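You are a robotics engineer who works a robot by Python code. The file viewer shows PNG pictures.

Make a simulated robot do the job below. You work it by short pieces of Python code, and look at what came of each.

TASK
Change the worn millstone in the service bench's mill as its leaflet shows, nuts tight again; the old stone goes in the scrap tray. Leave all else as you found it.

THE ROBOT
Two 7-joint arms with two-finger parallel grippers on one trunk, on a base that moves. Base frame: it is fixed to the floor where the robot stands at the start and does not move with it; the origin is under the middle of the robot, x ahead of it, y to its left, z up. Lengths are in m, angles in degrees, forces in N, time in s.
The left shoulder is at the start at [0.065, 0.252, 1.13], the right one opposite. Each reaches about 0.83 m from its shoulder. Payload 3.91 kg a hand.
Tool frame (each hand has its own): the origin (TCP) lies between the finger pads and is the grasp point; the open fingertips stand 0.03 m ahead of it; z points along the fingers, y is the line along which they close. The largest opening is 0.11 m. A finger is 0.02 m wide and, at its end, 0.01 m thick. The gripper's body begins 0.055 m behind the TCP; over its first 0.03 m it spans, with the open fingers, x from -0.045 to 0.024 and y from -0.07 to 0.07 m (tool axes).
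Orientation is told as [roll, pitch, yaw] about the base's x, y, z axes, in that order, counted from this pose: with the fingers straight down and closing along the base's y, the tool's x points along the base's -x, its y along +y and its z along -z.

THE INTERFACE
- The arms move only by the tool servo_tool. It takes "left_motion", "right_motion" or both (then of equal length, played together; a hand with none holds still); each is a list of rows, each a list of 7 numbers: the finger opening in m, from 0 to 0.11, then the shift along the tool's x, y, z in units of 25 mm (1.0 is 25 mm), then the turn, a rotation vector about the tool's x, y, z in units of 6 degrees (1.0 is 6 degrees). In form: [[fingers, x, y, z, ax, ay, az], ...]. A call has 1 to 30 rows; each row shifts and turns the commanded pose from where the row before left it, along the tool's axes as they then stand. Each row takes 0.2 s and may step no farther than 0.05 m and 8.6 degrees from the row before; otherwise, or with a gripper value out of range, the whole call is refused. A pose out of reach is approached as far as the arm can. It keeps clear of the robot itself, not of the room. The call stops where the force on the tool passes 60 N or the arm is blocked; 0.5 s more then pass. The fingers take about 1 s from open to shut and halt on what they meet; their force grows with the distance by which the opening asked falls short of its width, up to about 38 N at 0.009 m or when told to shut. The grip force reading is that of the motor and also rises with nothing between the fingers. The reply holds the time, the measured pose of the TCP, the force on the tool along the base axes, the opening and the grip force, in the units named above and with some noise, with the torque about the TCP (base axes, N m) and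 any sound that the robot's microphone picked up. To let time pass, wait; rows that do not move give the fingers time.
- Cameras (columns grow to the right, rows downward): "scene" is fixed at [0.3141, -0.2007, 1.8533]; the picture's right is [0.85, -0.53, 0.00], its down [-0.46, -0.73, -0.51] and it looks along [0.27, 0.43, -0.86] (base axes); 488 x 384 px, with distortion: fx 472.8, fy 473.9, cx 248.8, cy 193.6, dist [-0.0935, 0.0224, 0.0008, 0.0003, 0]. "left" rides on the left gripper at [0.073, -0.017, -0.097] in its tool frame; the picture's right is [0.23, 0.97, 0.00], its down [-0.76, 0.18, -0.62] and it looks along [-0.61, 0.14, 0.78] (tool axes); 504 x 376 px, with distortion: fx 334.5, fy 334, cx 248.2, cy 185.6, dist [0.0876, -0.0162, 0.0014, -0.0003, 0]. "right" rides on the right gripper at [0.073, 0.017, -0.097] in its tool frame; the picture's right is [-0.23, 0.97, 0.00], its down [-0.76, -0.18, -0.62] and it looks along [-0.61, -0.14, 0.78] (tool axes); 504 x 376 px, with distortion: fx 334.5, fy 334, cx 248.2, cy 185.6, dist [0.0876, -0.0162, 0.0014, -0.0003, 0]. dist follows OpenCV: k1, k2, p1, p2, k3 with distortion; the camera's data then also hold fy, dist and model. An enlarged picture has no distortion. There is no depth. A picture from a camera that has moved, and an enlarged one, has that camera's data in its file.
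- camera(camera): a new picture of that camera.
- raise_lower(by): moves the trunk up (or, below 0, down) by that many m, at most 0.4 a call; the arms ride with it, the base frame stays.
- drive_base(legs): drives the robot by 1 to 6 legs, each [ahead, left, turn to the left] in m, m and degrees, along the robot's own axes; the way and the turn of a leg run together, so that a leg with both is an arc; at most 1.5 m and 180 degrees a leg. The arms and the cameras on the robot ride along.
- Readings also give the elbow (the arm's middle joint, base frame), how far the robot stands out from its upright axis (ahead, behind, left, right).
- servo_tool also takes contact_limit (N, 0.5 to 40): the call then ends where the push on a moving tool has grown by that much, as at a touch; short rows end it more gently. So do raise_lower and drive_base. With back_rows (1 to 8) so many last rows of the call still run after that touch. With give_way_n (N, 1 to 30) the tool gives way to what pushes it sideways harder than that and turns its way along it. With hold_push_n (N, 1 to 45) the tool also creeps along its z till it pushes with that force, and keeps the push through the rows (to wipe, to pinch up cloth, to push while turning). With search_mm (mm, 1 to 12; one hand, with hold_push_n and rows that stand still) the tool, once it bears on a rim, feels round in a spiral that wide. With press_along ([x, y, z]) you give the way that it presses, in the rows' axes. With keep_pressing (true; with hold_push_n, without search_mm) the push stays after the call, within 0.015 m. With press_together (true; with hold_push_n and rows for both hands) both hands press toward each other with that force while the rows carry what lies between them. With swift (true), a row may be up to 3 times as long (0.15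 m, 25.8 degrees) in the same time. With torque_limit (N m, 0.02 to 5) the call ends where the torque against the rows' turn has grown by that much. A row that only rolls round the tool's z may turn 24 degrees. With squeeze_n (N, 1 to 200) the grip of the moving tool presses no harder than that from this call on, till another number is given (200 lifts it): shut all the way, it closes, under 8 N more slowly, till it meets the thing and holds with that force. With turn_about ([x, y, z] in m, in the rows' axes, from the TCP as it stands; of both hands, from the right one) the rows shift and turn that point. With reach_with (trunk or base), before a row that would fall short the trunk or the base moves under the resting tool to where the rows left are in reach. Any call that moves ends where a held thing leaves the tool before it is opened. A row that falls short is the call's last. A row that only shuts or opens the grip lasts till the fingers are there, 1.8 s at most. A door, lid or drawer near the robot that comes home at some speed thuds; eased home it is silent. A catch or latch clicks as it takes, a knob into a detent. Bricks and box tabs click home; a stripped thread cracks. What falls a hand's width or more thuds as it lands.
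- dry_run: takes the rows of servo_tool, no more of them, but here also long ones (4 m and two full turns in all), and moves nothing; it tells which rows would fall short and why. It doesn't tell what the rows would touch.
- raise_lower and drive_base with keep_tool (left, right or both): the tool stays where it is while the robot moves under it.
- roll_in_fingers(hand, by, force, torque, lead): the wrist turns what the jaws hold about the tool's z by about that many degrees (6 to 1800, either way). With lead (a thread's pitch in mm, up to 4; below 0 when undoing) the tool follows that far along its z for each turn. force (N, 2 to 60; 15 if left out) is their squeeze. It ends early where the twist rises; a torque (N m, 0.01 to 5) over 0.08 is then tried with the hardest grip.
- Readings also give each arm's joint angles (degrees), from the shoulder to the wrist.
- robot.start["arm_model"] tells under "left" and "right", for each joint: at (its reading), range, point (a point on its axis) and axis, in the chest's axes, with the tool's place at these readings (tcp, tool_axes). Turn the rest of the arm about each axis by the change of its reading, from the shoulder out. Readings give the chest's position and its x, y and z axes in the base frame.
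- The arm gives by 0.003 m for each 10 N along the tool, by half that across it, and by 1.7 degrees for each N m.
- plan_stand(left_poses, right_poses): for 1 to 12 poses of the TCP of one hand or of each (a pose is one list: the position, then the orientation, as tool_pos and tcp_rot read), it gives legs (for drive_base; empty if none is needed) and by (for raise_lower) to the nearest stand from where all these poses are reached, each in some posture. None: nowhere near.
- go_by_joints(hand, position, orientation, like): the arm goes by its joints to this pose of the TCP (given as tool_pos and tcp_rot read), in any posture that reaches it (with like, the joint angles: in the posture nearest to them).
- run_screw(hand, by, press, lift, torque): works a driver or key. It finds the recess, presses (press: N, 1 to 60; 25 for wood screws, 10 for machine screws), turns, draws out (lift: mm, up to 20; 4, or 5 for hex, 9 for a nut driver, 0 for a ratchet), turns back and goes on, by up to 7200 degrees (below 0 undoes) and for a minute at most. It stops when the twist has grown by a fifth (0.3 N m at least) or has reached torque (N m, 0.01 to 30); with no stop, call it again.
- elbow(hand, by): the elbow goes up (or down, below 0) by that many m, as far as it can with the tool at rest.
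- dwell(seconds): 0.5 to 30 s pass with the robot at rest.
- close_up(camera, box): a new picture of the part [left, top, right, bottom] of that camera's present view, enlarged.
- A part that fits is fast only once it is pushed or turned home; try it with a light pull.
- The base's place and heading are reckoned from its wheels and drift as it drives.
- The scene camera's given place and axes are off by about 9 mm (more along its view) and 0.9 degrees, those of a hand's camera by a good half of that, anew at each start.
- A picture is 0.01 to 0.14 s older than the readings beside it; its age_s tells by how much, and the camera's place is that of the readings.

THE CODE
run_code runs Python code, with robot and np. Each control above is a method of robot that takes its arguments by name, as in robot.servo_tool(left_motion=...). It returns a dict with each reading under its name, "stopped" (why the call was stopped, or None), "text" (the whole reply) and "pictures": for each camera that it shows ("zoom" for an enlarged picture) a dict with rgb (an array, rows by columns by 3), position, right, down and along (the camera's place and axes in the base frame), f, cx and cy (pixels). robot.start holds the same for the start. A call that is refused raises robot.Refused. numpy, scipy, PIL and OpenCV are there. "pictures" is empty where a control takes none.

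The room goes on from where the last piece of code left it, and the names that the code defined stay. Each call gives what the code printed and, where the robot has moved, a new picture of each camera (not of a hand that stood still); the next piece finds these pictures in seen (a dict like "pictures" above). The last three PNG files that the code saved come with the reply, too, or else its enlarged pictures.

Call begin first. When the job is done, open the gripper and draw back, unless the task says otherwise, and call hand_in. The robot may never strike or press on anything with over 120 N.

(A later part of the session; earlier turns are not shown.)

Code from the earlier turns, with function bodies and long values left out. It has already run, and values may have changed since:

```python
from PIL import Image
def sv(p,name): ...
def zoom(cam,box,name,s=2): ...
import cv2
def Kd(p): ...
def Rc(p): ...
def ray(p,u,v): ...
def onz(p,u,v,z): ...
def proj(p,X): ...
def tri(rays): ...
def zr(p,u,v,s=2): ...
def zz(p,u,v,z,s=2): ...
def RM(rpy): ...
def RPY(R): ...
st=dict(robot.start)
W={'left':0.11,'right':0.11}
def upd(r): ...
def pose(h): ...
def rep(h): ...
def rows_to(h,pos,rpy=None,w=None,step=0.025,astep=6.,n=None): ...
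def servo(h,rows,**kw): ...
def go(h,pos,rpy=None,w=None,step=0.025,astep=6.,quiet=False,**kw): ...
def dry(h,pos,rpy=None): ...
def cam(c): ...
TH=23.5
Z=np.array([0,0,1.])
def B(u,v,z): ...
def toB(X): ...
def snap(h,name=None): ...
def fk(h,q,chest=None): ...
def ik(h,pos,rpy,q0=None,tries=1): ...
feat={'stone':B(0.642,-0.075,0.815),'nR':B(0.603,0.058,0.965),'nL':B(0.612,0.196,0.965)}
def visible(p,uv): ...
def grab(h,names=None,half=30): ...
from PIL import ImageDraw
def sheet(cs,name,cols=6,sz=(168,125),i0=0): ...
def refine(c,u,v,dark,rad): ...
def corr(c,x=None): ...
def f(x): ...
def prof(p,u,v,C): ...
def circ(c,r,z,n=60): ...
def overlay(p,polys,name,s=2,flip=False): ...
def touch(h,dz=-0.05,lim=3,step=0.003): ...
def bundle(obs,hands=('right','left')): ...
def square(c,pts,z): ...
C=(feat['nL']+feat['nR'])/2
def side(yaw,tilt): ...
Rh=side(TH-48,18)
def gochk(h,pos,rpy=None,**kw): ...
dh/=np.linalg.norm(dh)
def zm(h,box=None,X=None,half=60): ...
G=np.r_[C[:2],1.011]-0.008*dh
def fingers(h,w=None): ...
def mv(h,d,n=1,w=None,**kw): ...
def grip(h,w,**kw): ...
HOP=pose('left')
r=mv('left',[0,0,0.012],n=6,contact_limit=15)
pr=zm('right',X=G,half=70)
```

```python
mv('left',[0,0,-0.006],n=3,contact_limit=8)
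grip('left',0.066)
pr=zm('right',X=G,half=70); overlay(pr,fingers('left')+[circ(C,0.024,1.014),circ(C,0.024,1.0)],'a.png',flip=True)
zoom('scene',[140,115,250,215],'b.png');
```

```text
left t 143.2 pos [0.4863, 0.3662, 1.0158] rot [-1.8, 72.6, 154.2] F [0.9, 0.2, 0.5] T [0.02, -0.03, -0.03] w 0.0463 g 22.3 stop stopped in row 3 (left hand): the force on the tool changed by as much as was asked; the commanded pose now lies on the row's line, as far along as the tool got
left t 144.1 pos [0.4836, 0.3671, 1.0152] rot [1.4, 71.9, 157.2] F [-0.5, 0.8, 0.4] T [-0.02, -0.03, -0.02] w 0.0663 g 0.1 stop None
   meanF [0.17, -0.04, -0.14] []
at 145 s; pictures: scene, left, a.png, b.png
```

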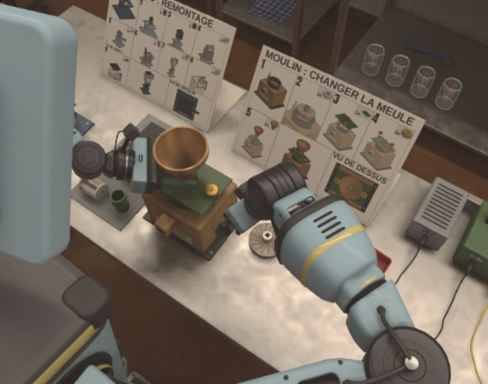

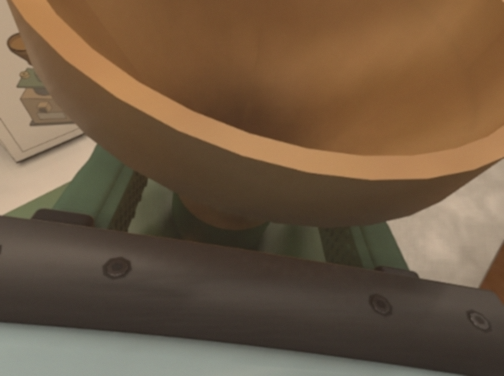

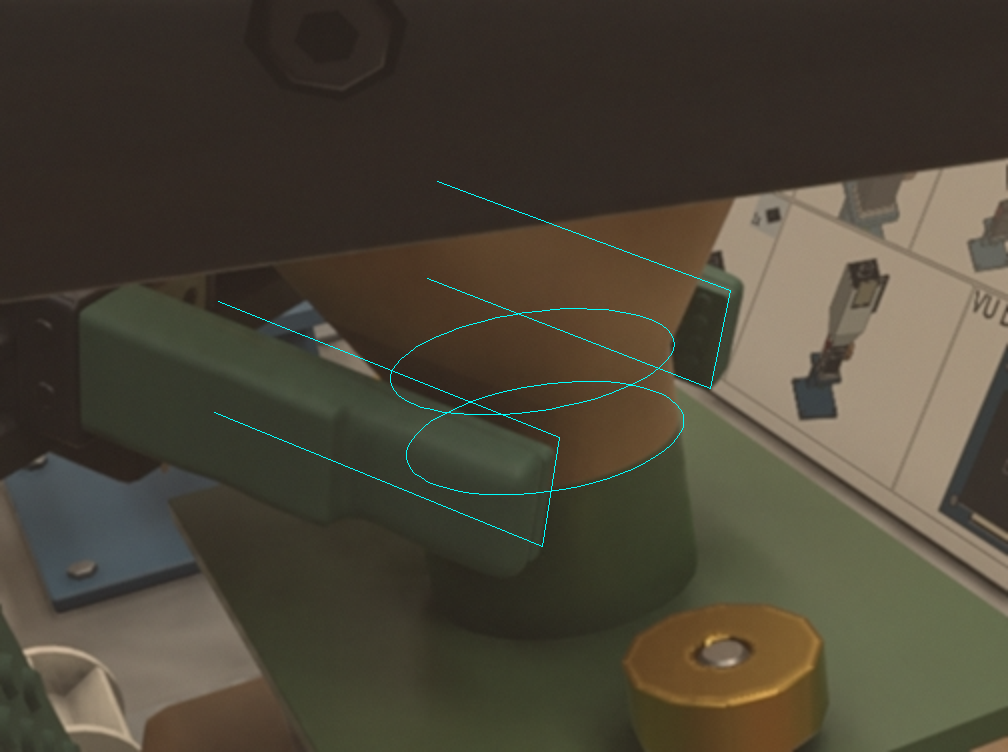

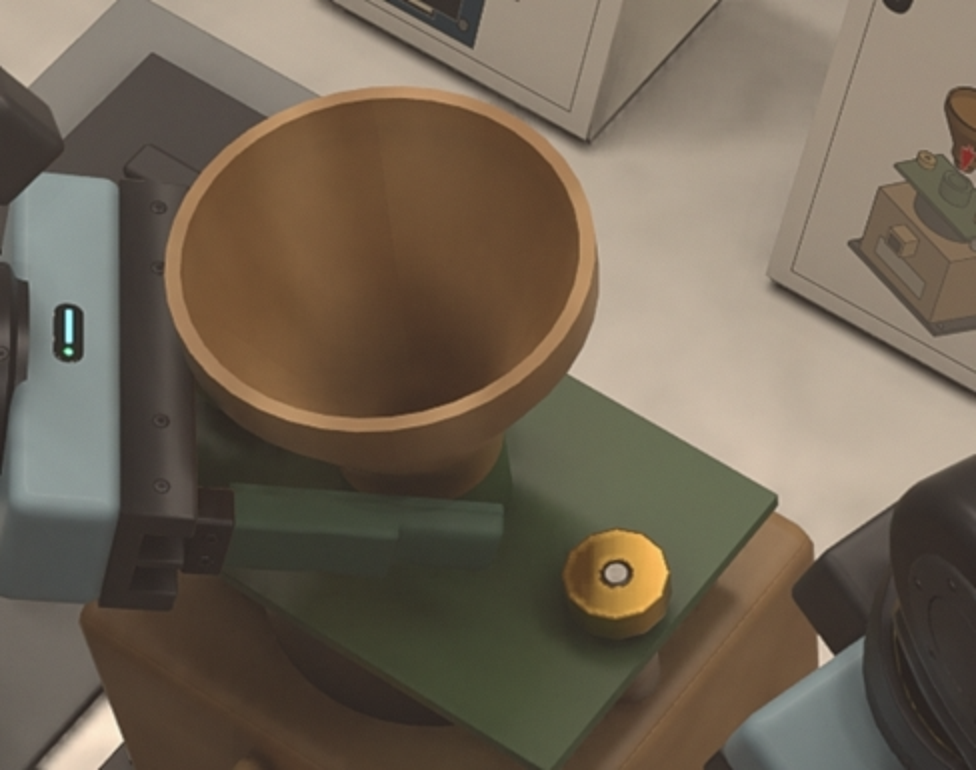

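```python
Rh=side(TH-48,19.5)
G=np.r_[C[:2],1.0045]-0.010*dh
go('left',G,Rh,w=0.066,step=0.003,contact_limit=4)
print(pose('left')[0]-G)
grip('left',0.054)
r=grip('left',0.0,squeeze_n=12)
pr=zm('right',X=G,half=70)
overlay(pr,fingers('left'),'a.png',flip=True)
```

```text
left t 145.8 pos [0.4831, 0.368, 1.0035] rot [-0.2, 70.7, 155.2] F [0.7, 0.9, -0.4] T [0.01, -0.02, -0.01] w 0.0663 g 0.1 stop None
[ 0.0004  0.0005 -0.001 ]
left t 146.8 pos [0.4831, 0.368, 1.0036] rot [-0.2, 70.7, 155.2] F [-0.3, -0.3, -0.1] T [0.0, -0.01, -0.01] w 0.0542 g 0.0 stop None
   meanF [0.05, -0.05, -0.09] []
left t 148.2 pos [0.4828, 0.3679, 1.0056] rot [-0.3, 70.8, 155.3] F [1.4, 2.3, 0.2] T [0.04, 0.0, 0.02] w 0.0472 g 11.0 stop None
   meanF [0.54, 0.89, 0.24] []
at 149 s; pictures: scene, left, a.png
```

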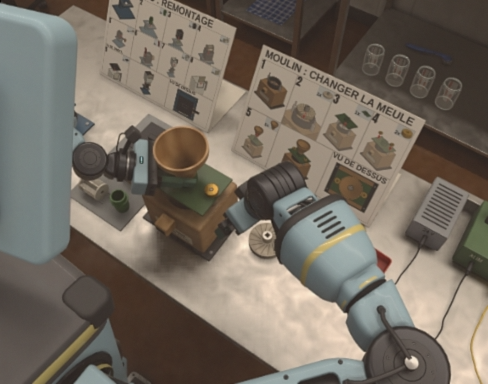

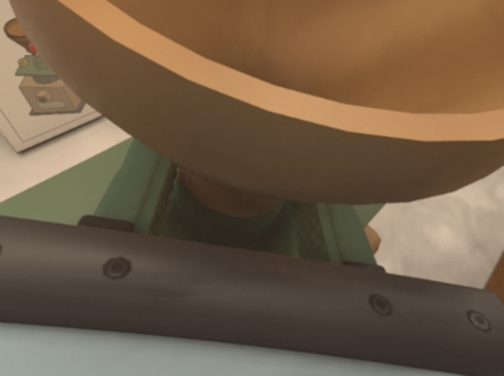

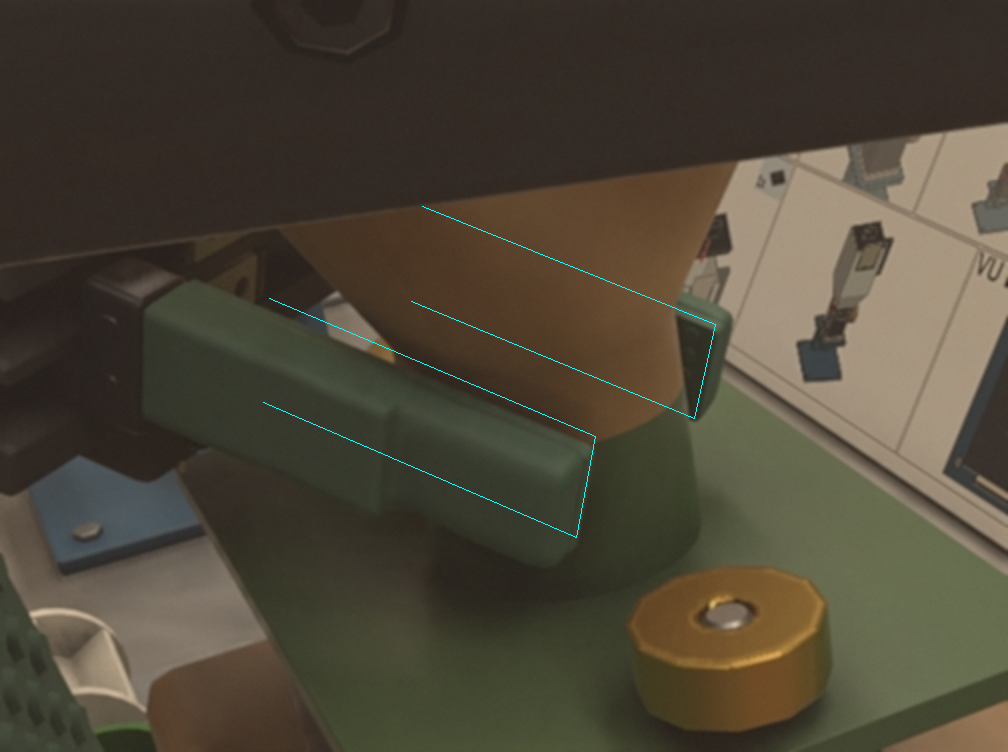

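```python
HOP=pose('left'); HOPimg=cam('left')
r=mv('left',[0,0,0.014],n=7,contact_limit=25); print([l for l in r['text'].split('\n') if 'heard' in l])
pr=zm('right',X=G,half=70); overlay(pr,fingers('left'),'a.png',flip=True)
```

```text
left t 150.7 pos [0.4832, 0.3672, 1.0193] rot [-1.0, 70.6, 154.1] F [1.6, 1.3, 0.6] T [0.01, -0.02, 0.04] w 0.0463 g 10.7 stop None
[]
at 151 s; pictures: scene, left, a.png
```

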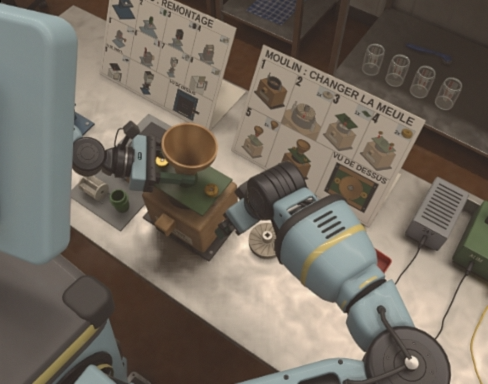

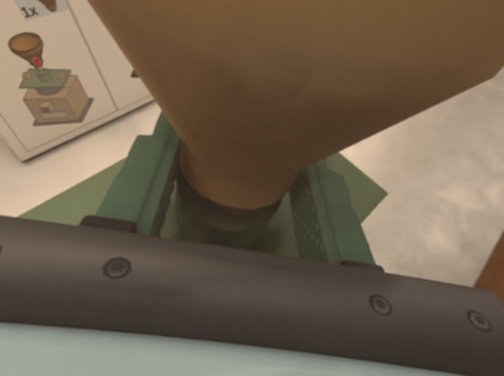

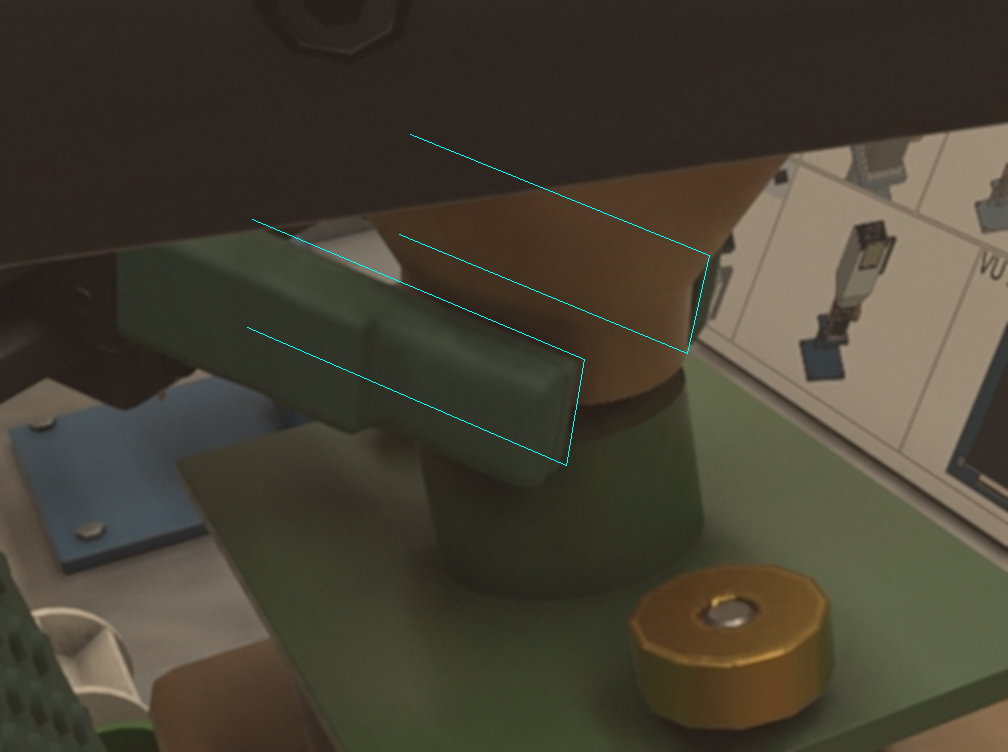

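```python
p,R=pose('left'); A=p+0.0105*R[:,2]
R1=side(TH-48,7)
P1=A+0.003*Z-0.0105*R1[:,2]
go('left',P1,R1,astep=2,contact_limit=12)
pr=zm('right',X=G,half=70); overlay(pr,fingers('left')+[circ(C,0.024,1.0),circ(C,0.024,1.014),circ(C,0.024,1.028)],'a.png',flip=True)
```

```text
left t 153.0 pos [0.4816, 0.3668, 1.0192] rot [1.0, 83.0, 156.8] F [0.1, 3.6, -2.0] T [0.08, 0.06, 0.08] w 0.0462 g 10.3 stop None
at 154 s; pictures: scene, left, a.png
```

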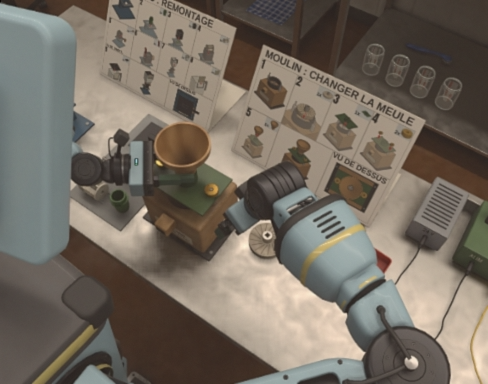

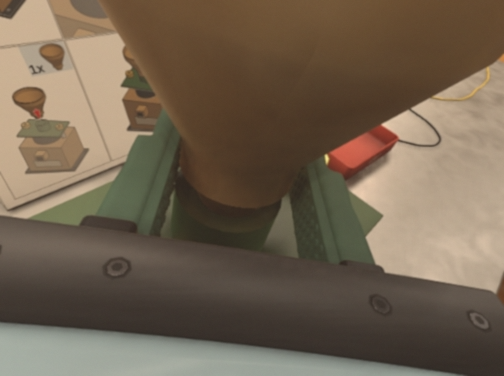

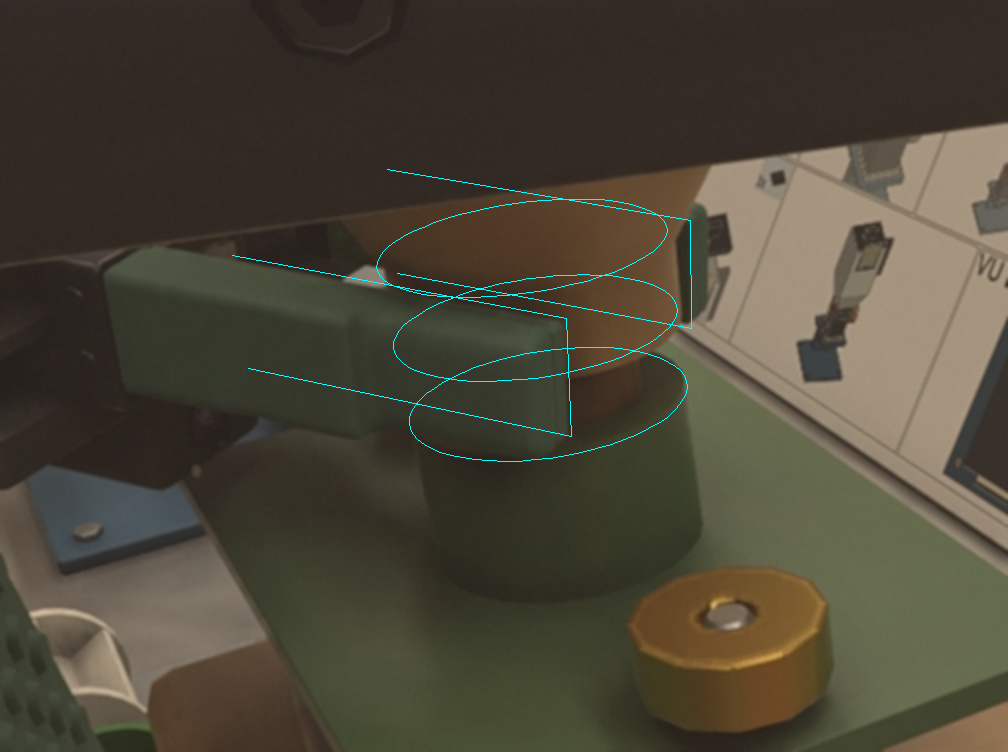

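```python
grip('left',0.0,squeeze_n=22)
HOP1=pose('left')
r=mv('left',[0,0,0.02],n=8,contact_limit=15)
pr=zm('right',X=G,half=70); overlay(pr,fingers('left')+[circ(C,0.024,1.0)],'a.png',flip=True)
```

```text
left t 154.6 pos [0.4818, 0.3666, 1.0195] rot [0.0, 83.0, 155.8] F [-1.8, 2.4, -0.8] T [0.11, 0.01, 0.03] w 0.0458 g 22.3 stop None
   meanF [-0.97, 2.95, -0.72] []
left t 156.7 pos [0.4823, 0.3653, 1.0393] rot [0.3, 83.1, 156.1] F [0.2, -0.7, -0.4] T [0.0, 0.01, 0.04] w 0.0458 g 22.3 stop None
at 157 s; pictures: scene, left, a.png
```

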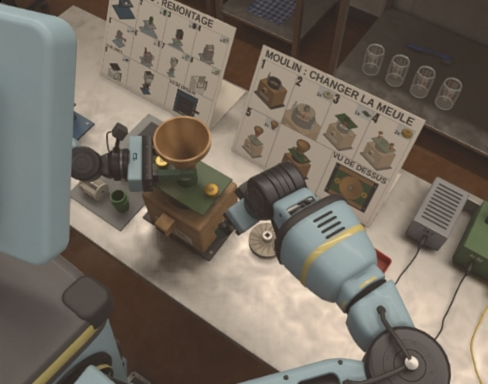

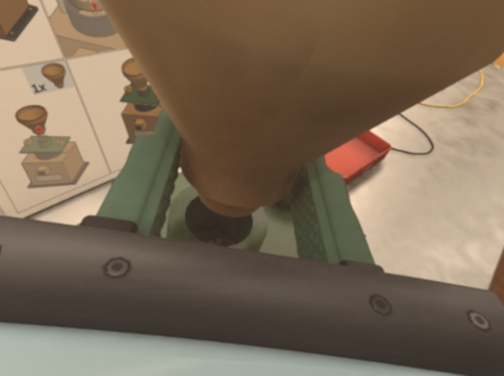

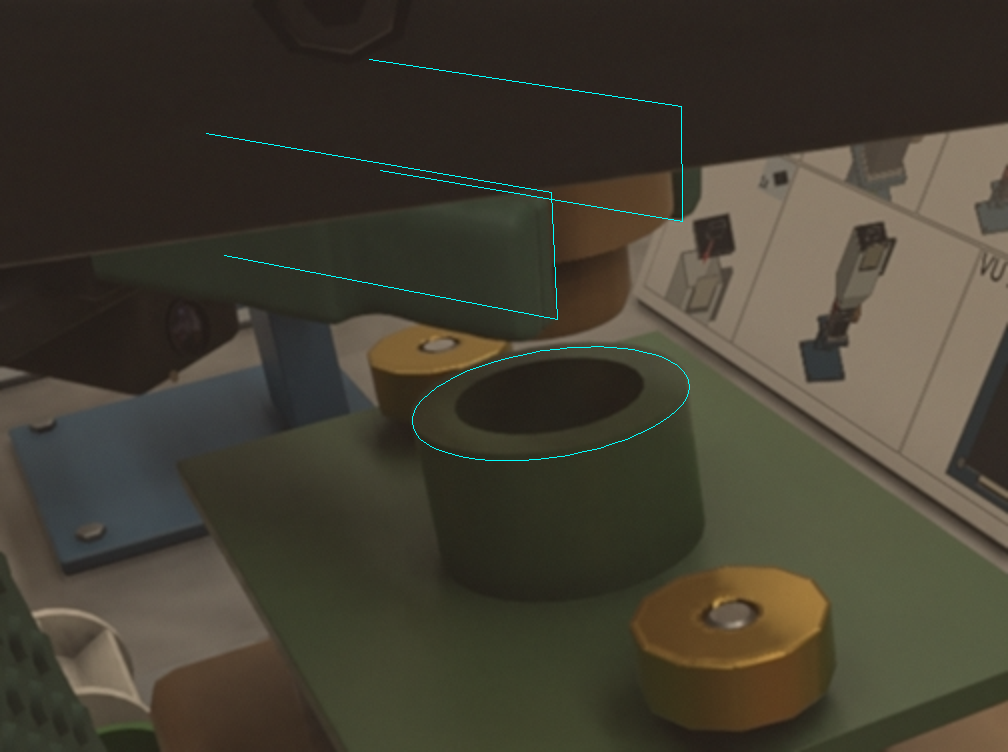

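```python
HOP2=pose('left'); HOPimg=cam('left'); HOPq=list(st['left_joint angles']); print(HOPq)
mv('left',[0,0,0.03],n=3)
gochk('left',B(0.60,0.43,1.075),side(TH-48,7),step=0.015)
im=cam('left'); print(np.abs(im['rgb'][:150,150:330].astype(int)-HOPimg['rgb'][:150,150:330]).mean())
gochk('right',B(0.57,0.04,1.08),[0,0,TH+45],w=0.06)
snap('right','a.png');
```

```text
[91.4, 45.3, -116.6, 121.6, 135.1, 37.5, 120.5]
left t 158.3 pos [0.482, 0.3666, 1.0694] rot [0.4, 82.8, 156.1] F [-0.2, 0.2, -0.8] T [0.02, 0.0, -0.01] w 0.0458 g 22.2 stop None
left t 163.4 pos [0.3788, 0.633, 1.0734] rot [1.3, 83.1, 156.9] F [0.2, 0.6, -0.2] T [0.01, 0.02, -0.01] w 0.0459 g 21.9 stop None
   q [6.3, 61.3, -0.5, 107.7, 132.7, -34.2, 108.0] [0.1714 0.6259 1.0852]
3.309345679012346
right t 165.3 pos [0.5069, 0.2637, 1.0803] rot [0.3, 0.1, 68.4] F [-0.2, -0.6, -0.6] T [0.02, -0.02, 0.0] w 0.0602 g 0.1 stop None
   q [110.9, 19.4, -99.9, 97.8, 99.5, -82.5, 32.1] [ 0.4722 -0.2502  1.3059]
at 166 s; pictures: scene, right, left, a.png
```

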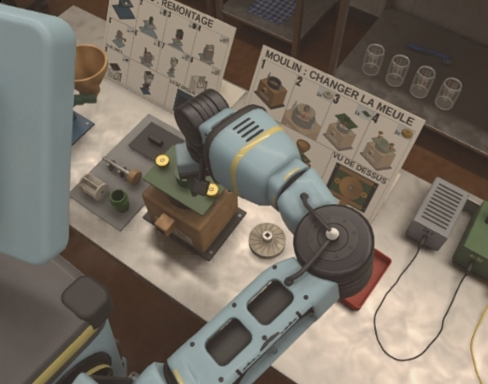

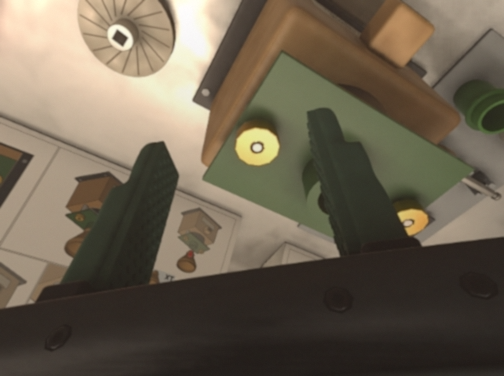

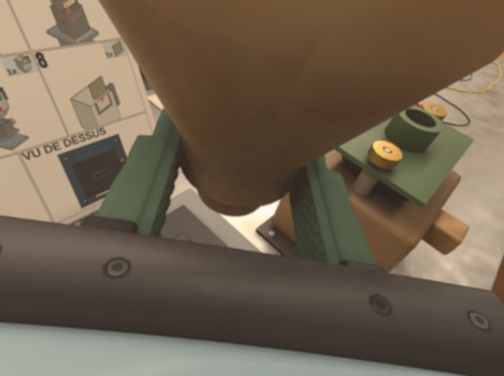

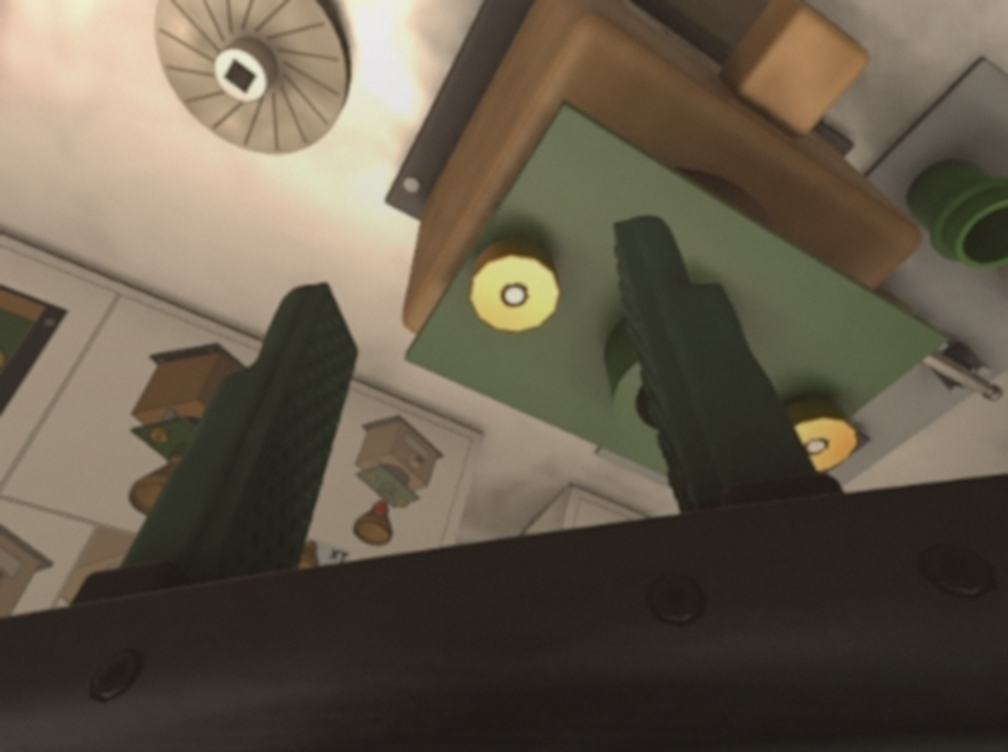

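```python
nR=feat['nR'].copy(); nL=feat['nL'].copy()
YN=TH+60
gochk('right',[nR[0],nR[1],1.035],[0,0,YN],w=0.05)
def topview(p,Xc,z,half=0.025,n=750):
    # rectified picture of the plane z: image right = base +x ... up = base +y
    g=(np.arange(n)-(n-1)/2)*2*half/n
    xx,yy=np.meshgrid(Xc[0]+g,Xc[1]-g)
    uv=proj(p,np.c_[xx.ravel(),yy.ravel(),np.full(n*n,z)]).reshape(n,n,2).astype(np.float32)
    im=cv2.remap(p['rgb'],uv[...,0],uv[...,1],cv2.INTER_CUBIC)
    return im,(lambda u,v:np.array([Xc[0]+(u-(n-1)/2)*2*half/n,Xc[1]-(v-(n-1)/2)*2*half/n,z]))
def savetop(im,name,radii=(),half=0.025):
    I=Image.fromarray(im); d=ImageDraw.Draw(I); n=im.shape[0]; c=(n-1)/2
    d.line([c-10,c,c+10,c],fill=(255,0,0)); d.line([c,c-10,c,c+10],fill=(255,0,0))
    for r in radii:
        k=r/half*n/2; d.ellipse([c-k,c-k,c+k,c+k],outline=(0,255,255))
    I.save(name)
pr=zm('right',X=nR,half=50)
im,f=topview(pr,nR,0.9875); savetop(im,'a.png',(0.003,0.015))
```

```text
right t 167.0 pos [0.5205, 0.3022, 1.0346] rot [-0.1, 0.1, 83.6] F [0.1, 0.8, 1.2] T [-0.02, 0.0, -0.02] w 0.0503 g 0.0 stop None
   q [105.2, 12.7, -101.0, 87.0, 95.5, -80.6, 13.5] [ 0.4848 -0.213   1.2728]
at 167 s; pictures: scene, right, a.png
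```

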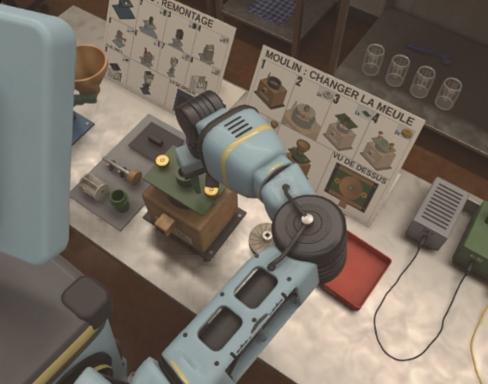

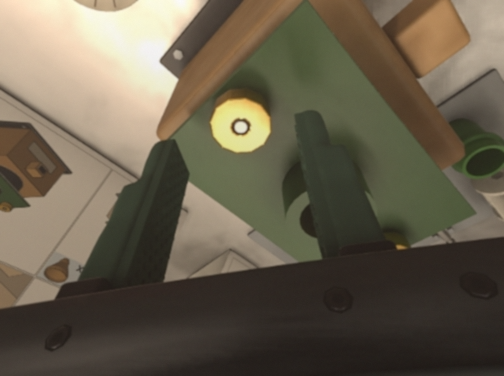

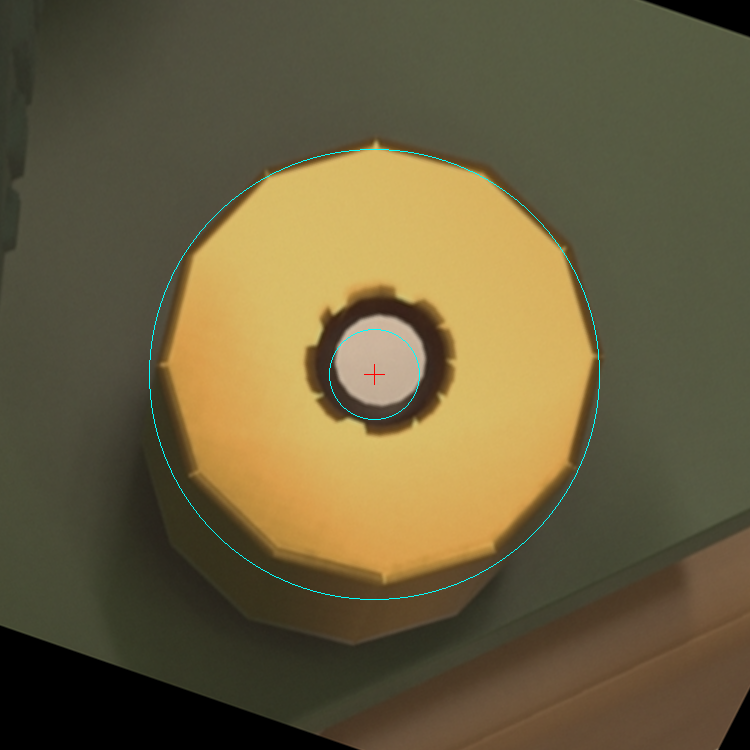

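```python
nRg=nR+np.array([0.0003,0.0006,0])
go('right',[nRg[0],nRg[1],1.022],[0,0,76],w=0.042)
go('right',[nRg[0],nRg[1],1.012],[0,0,76],w=0.042,step=0.003,contact_limit=4)
r=touch('right',-0.012,lim=3,step=0.0015)
print(pose('right')[0]-nRg)
pr=zm('right',X=nR,half=60)
im,f=topview(pr,nR,0.9875); savetop(im,'a.png',(0.003,0.015))
```

```text
right t 168.3 pos [0.5214, 0.301, 1.023] rot [-0.3, 0.0, 76.2] F [-0.1, 0.0, 0.1] T [0.01, 0.01, 0.02] w 0.0422 g 0.0 stop None
right t 169.5 pos [0.5209, 0.3043, 1.0105] rot [0.3, -0.1, 75.8] F [-1.0, 0.1, 1.7] T [0.03, -0.01, -0.03] w 0.0422 g 0.0 stop None
right t 171.6 pos [0.5214, 0.3032, 1.0029] rot [0.3, 0.1, 75.8] F [-0.9, 0.1, -0.3] T [0.01, 0.03, 0.02] w 0.0422 g 0.0 stop stopped in row 8 (right hand): the force on the tool changed by as much as was asked; the commanded pose now lies on the row's line, as far along as the tool got
[-0.      0.001   0.0155]
at 172 s; pictures: scene, right, a.png
```

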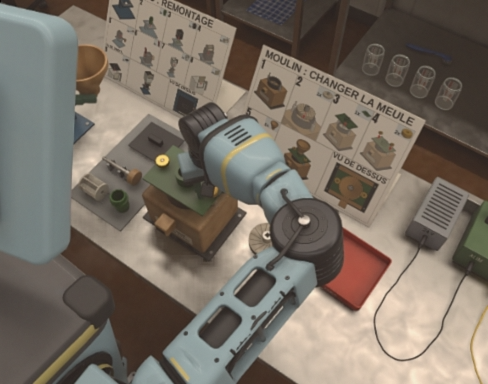

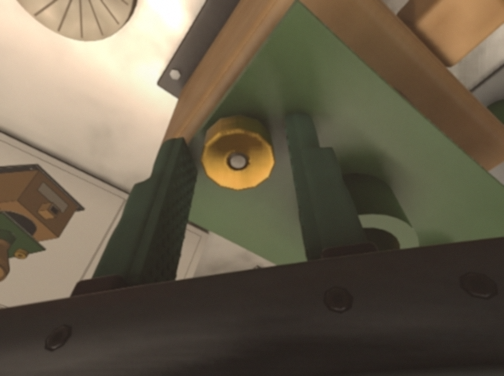

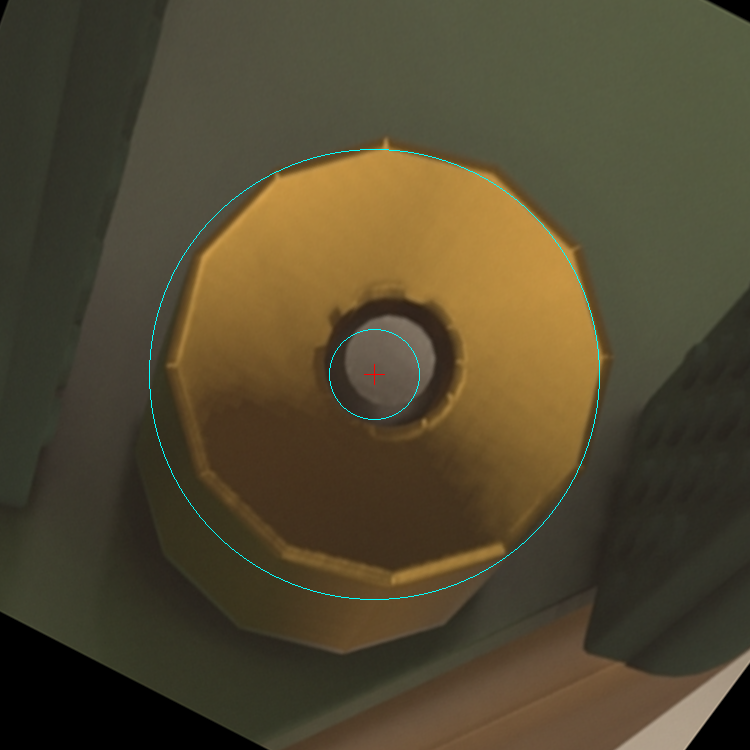

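```python
mv('right',[0.0004,-0.0004,0.002])
grip('right',0.0,squeeze_n=15)
p0=zm('right',box=[170,95,310,200]); print(pose('right')[0])
r=upd(robot.roll_in_fingers(hand='right',by=-360,force=25,torque=1.0,lead=-1.0)); print(r['text'])
W['right']=st['right_width']
p1=zm('right',box=[170,95,310,200]); overlay(p0,[],'a.png'); overlay(p1,[],'b.png')
```

```text
right t 172.4 pos [0.5223, 0.3034, 1.0043] rot [0.3, 0.1, 75.8] F [0.2, 0.5, 0.8] T [-0.02, -0.02, -0.01] w 0.0422 g 0.0 stop None
right t 174.0 pos [0.5202, 0.3034, 1.004] rot [0.4, 0.3, 75.8] F [-3.6, -1.0, 0.4] T [0.02, 0.11, 0.01] w 0.0293 g 14.4 stop None
   meanF [-1.85, -0.39, -0.14] []
[0.5202 0.3034 1.004 ]
t: 208.5
left_tool_pos: [0.3787, 0.633, 1.0732]
left_tcp_rot: [1.3, 83.3, 156.8]
left_force: [0.6, -0.3, -1.2]
left_mean force: [0.0, 0.08, -0.6]
left_ft_torque: [-0.02, 0.03, 0.03]
left_width: 0.0459
left_gripper_force: 22.2
left_joint angles: [6.2, 61.4, -0.3, 107.8, 132.7, -34.2, 108.0]
left_elbow: [-0.0957, 0.6416, 1.0872]
right_tool_pos: [0.5209, 0.3016, 1.0058]
right_tcp_rot: [0.8, -0.1, 75.4]
right_force: [0.6, -0.7, 0.1]
right_mean force: [-0.15, 0.06, -0.05]
right_ft_torque: [0.03, 0.01, -0.03]
right_width: 0.0451
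right_gripper_force: 0.1
right_joint angles: [83.1, 12.6, -75.8, 86.8, 73.2, -98.4, 19.2]
right_elbow: [0.5195, -0.0078, 1.1586]
trunk travel left (down, up): [-0.501, 0.013]
robot x, y, heading: [0.0957, 0.1327, 23.8]
stands out: [0.519, 0.28, 0.619, 0.364]
chest position: [0.0901, 0.1284, 1.2519]
chest axes: [[0.9004, 0.3965, -0.1793], [-0.403, 0.9152, 0.0], [0.164, 0.0723, 0.9838]]
fingers rolled: -360.0
strokes: 4
at 209 s; pictures: scene, a.png, b.png
```

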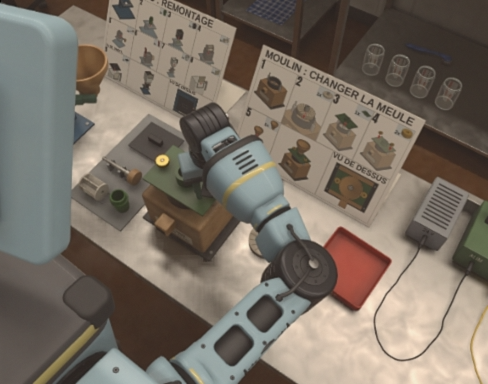

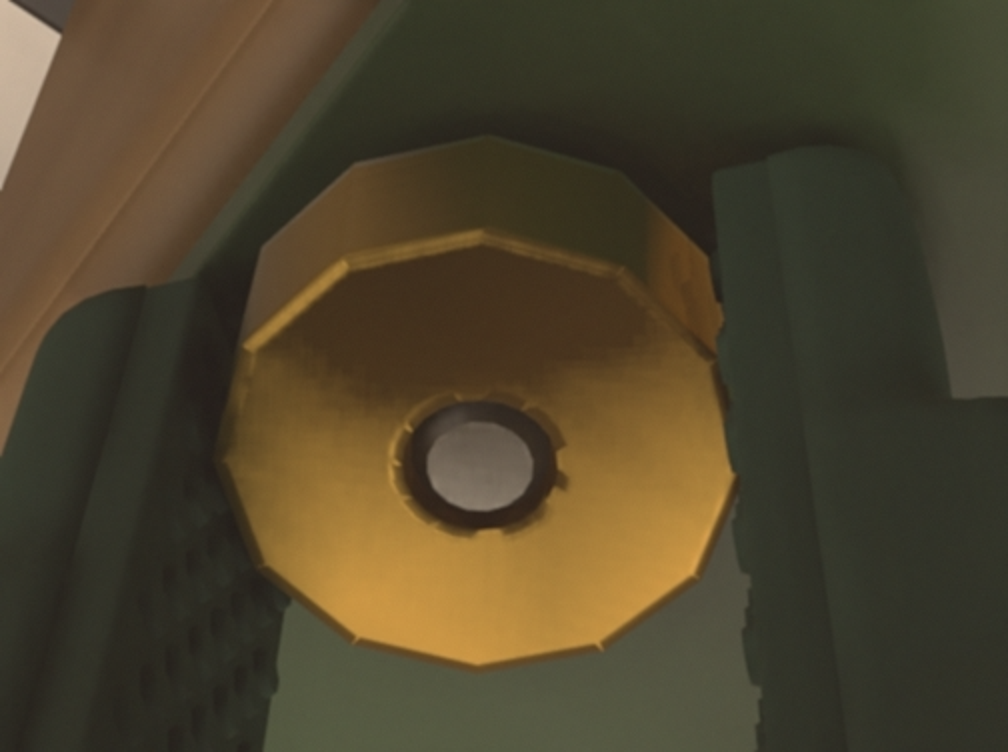

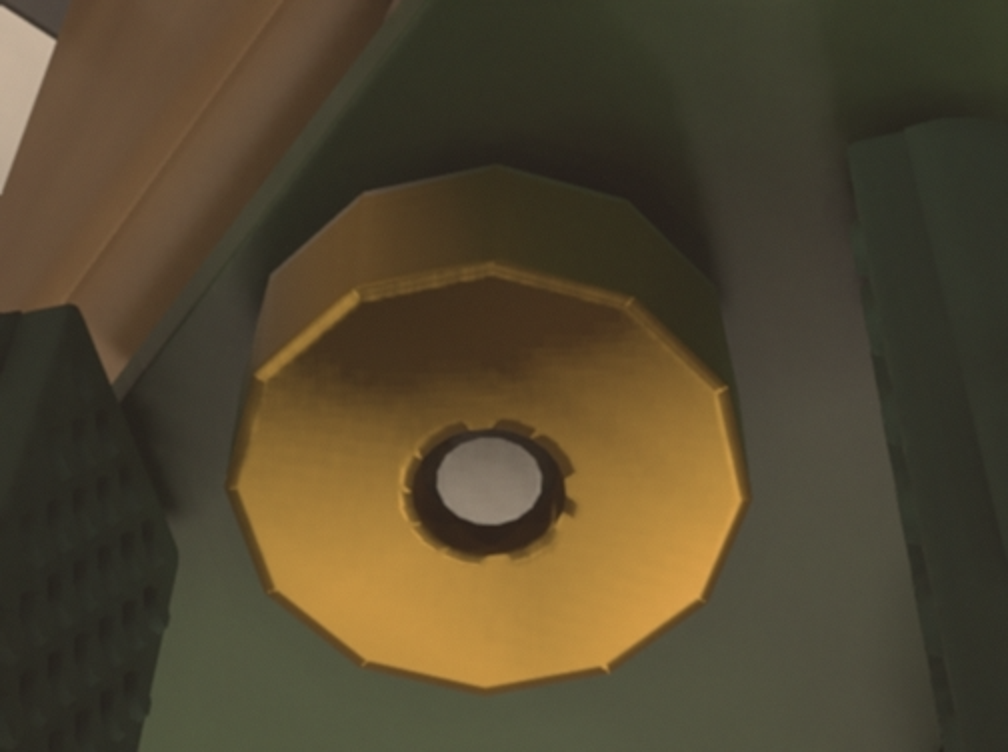

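```python
NC=np.array([0.5212,0.3030])
def short(r): print([l for l in r['text'].split('\n') if not any(l.startswith(k) for k in ('left_','right_','trunk','robot x','stands','chest'))])
go('right',[NC[0],NC[1],1.0058],[0,0,76],w=0.04)
import time; t0=time.time()
r=upd(robot.roll_in_fingers(hand='right',by=-1080,force=15,torque=0.5,lead=-1.25)); short(r); rep('right'); print(time.time()-t0)
W['right']=st['right_width'] if st['right_gripper_force']<3 else 0.0
p1=zm('right',box=[170,95,310,200]); overlay(p1,[],'b.png')
```

```text
right t 209.7 pos [0.5205, 0.304, 1.0052] rot [0.1, 0.1, 76.3] F [0.0, 0.6, 0.3] T [0.01, -0.04, -0.03] w 0.0398 g 0.1 stop None
['t: 271.9', 'fingers rolled: -890.0', 'strokes: 6']
right t 271.9 pos [0.5208, 0.3023, 1.0088] rot [-0.2, -0.2, -114.1] F [0.3, 0.6, -0.3] T [-0.04, 0.0, 0.04] w 0.0452 g 0.0 stop None
129.36546301841736
at 272 s; pictures: scene, right, b.png
```

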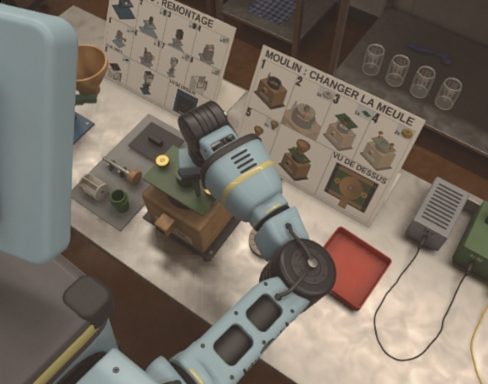

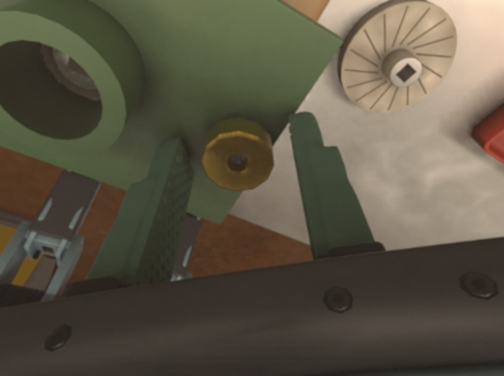

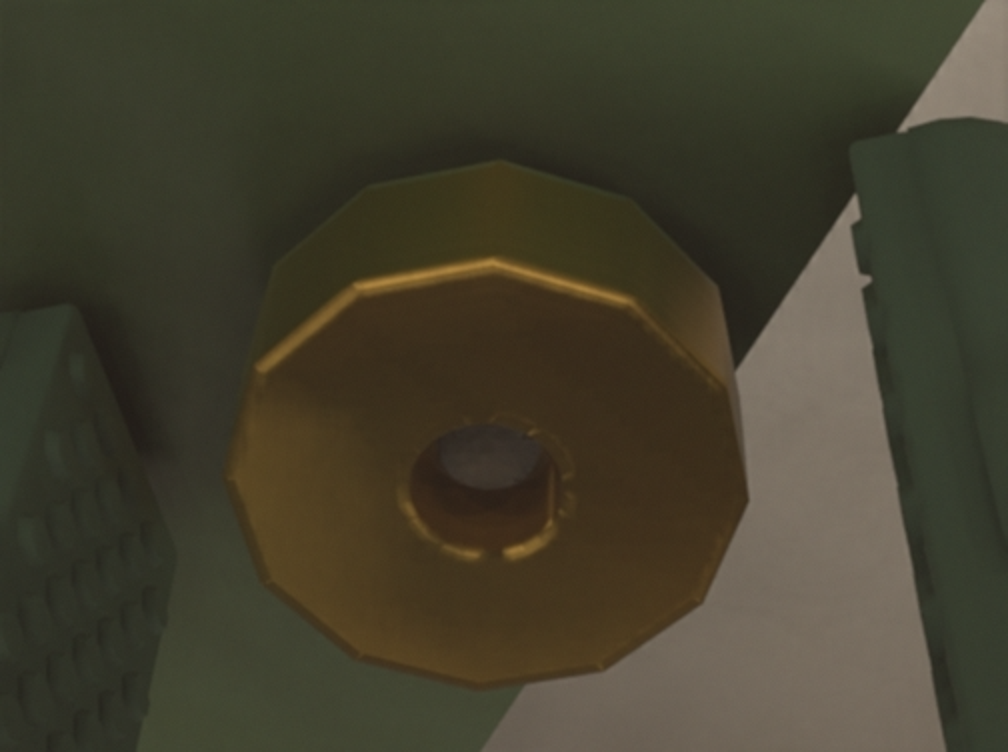

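```python
print(st['right_joint angles'])
t0=time.time()
r=upd(robot.roll_in_fingers(hand='right',by=-900,force=15,lead=-1.25)); short(r); rep('right'); print(time.time()-t0)
W['right']=st['right_width'] if st['right_gripper_force']<3 else 0.0
p1=zm('right',box=[170,95,310,200]); overlay(p1,[],'b.png')
```

```text
[83.0, 12.1, -75.2, 86.7, 72.5, -99.6, -151.2]
['t: 301.9', 'fingers rolled: -360.0', 'strokes: 3', 'stopped: it has come off its thread and is still held']
right t 301.9 pos [0.5209, 0.3008, 1.0134] rot [0.1, -0.4, -113.6] F [0.1, -0.9, -0.6] T [0.0, -0.03, 0.0] w 0.0294 g 13.9 stop it has come off its thread and is still held
57.41933488845825
at 302 s; pictures: scene, right, b.png
```

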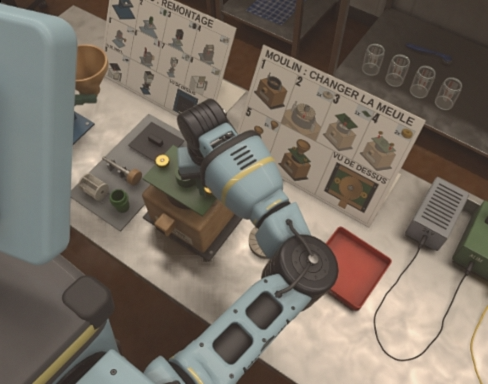

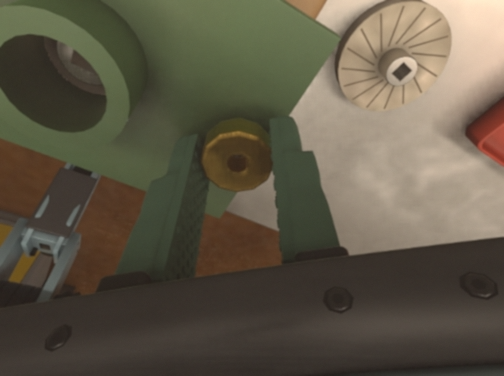

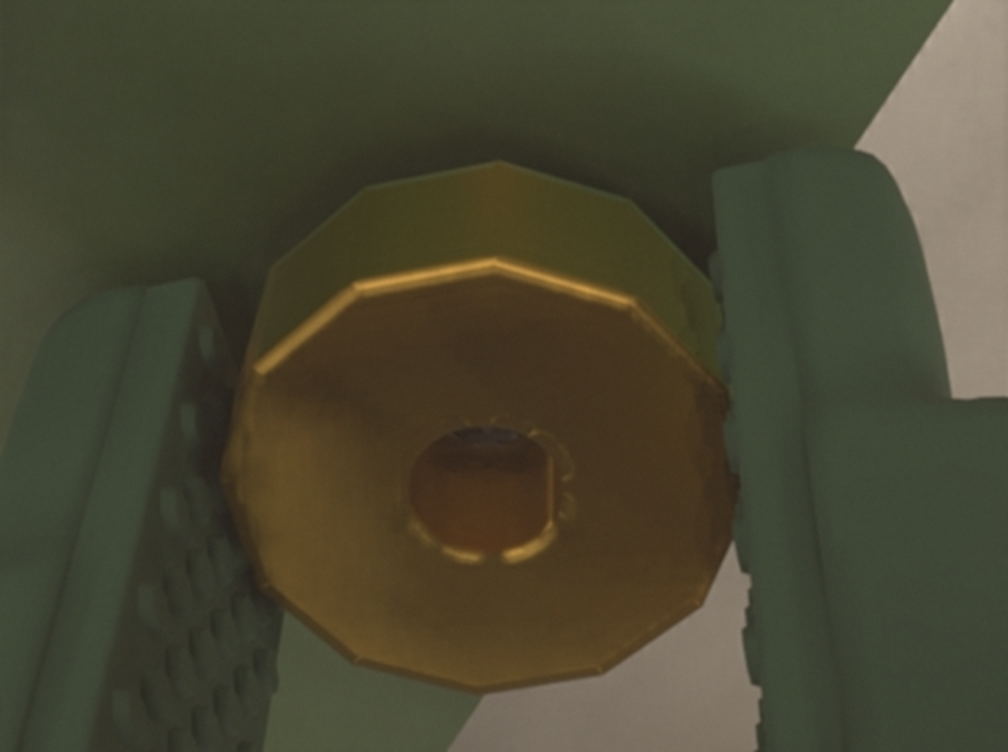

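```python
NR_off=pose('right')
mv('right',[0,0,0.015],n=6,contact_limit=10)
mv('right',[0,0,0.02],n=2)
def spin(h,deg,step=15):
    n=int(np.ceil(abs(deg)/step)); r=servo(h,[[W[h],0,0,0,0,0,-deg/n/6]]*n); rep(h); return r   # deg about base +z
spin('right',-170)
p1=zm('right',box=[130,40,350,205]); overlay(p1,[],'a.png')
gochk('right',B(0.55,-0.07,1.04),[0,0,76])
gochk('right',B(0.55,-0.07,0.845),[0,0,76])
touch('right',-0.02,lim=3,step=0.002)
PK1=pose('right')
```

```text
right t 304.0 pos [0.521, 0.3027, 1.0307] rot [0.1, -0.3, -113.6] F [0.6, -0.2, -1.2] T [0.0, -0.01, -0.01] w 0.0294 g 13.5 stop None
right t 304.8 pos [0.5212, 0.3019, 1.0495] rot [0.2, -0.4, -113.6] F [0.1, 0.6, -0.7] T [-0.02, 0.01, 0.03] w 0.0294 g 13.7 stop None
right t 307.7 pos [0.5203, 0.3023, 1.0487] rot [0.0, 0.6, 76.4] F [-0.3, -0.4, 0.0] T [-0.01, -0.04, 0.02] w 0.0294 g 13.9 stop None
right t 309.8 pos [0.533, 0.1556, 1.0408] rot [0.0, 0.0, 76.0] F [0.1, -0.3, -0.8] T [0.0, 0.04, -0.06] w 0.0294 g 13.6 stop None
   q [85.7, 37.9, -75.4, 112.1, 81.2, -99.4, 19.7] [ 0.4274 -0.3513  1.1885]
right t 311.8 pos [0.5297, 0.156, 0.8441] rot [0.0, 0.1, 76.0] F [0.0, -0.4, -0.5] T [-0.02, -0.03, -0.01] w 0.0294 g 13.6 stop None
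   q [68.6, 34.8, -85.8, 99.7, 61.8, -80.8, 14.0] [ 0.4036 -0.3333  1.0996]
right t 313.9 pos [0.5312, 0.1555, 0.8315] rot [0.0, 0.1, 76.0] F [-0.1, -0.8, -0.8] T [-0.02, -0.01, -0.01] w 0.0294 g 13.4 stop stopped in row 8 (right hand): the force on the tool changed by as much as was asked; the commanded pose now lies on the row's line, as far along as the tool got
at 314 s; pictures: scene, right, a.png
```

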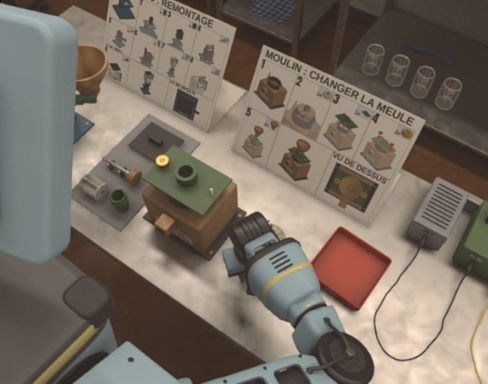

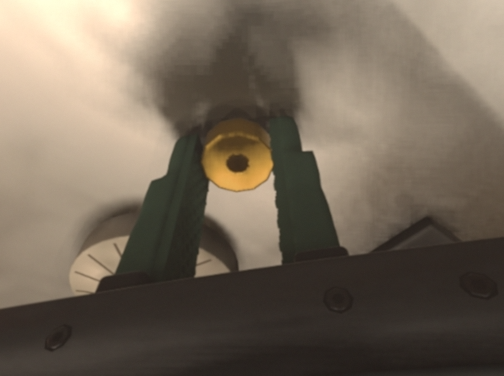

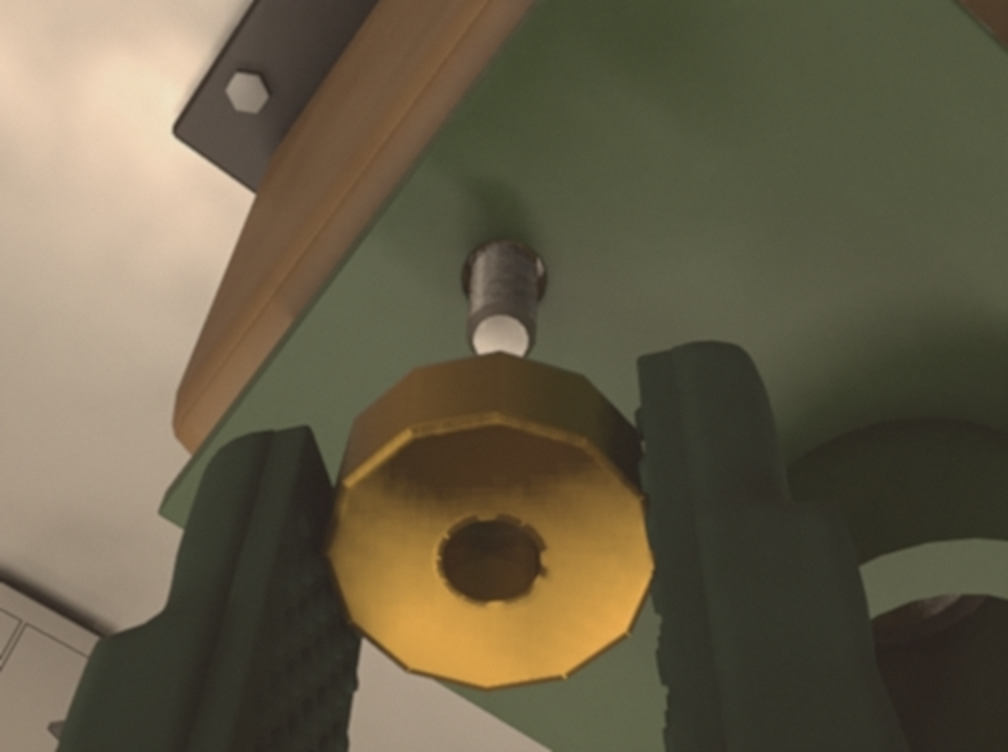

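```python
grip('right',0.045)
mv('right',[0,0,0.04],n=3)
gochk('right',B(0.55,-0.07,1.06),[0,0,76])
gochk('right',[nL[0],nL[1],1.06],[0,0,76])
gochk('right',[nL[0],nL[1],1.025],[0,0,76])
pr=zm('right',X=nL,half=50)
im,f=topview(pr,nL,0.9875); savetop(im,'a.png',(0.003,0.015))
```

```text
right t 314.9 pos [0.5301, 0.1535, 0.831] rot [0.0, 0.1, 76.0] F [-0.1, 0.3, 0.0] T [0.01, -0.02, 0.01] w 0.0454 g 0.0 stop None
   meanF [-0.17, 0.2, 0.19] []
right t 316.0 pos [0.5302, 0.1552, 0.871] rot [0.0, 0.0, 76.0] F [-0.4, -0.6, -0.3] T [0.01, 0.0, 0.03] w 0.0454 g 0.0 stop None
right t 318.1 pos [0.5319, 0.1551, 1.0614] rot [0.0, 0.0, 76.0] F [-0.3, -0.2, 0.4] T [0.0, 0.01, 0.01] w 0.0454 g 0.0 stop None
   q [86.4, 37.6, -72.6, 112.3, 82.8, -102.2, 20.0] [ 0.4299 -0.3482  1.1908]
right t 321.0 pos [0.4651, 0.4243, 1.062] rot [0.0, 0.1, 76.0] F [0.9, 0.2, -0.5] T [-0.01, -0.02, 0.02] w 0.0454 g 0.1 stop None
   q [94.1, -10.6, -80.0, 62.8, 79.3, -97.2, 19.9] [ 0.4763 -0.0782  1.2163]
right t 321.8 pos [0.4623, 0.4262, 1.0225] rot [0.0, 0.1, 76.0] F [0.2, 0.4, -0.6] T [0.0, 0.06, -0.01] w 0.0454 g 0.1 stop None
   q [91.3, -10.8, -83.3, 62.1, 78.2, -93.3, 19.8] [ 0.4712 -0.0742  1.2004]
at 322 s; pictures: scene, right, a.png
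```

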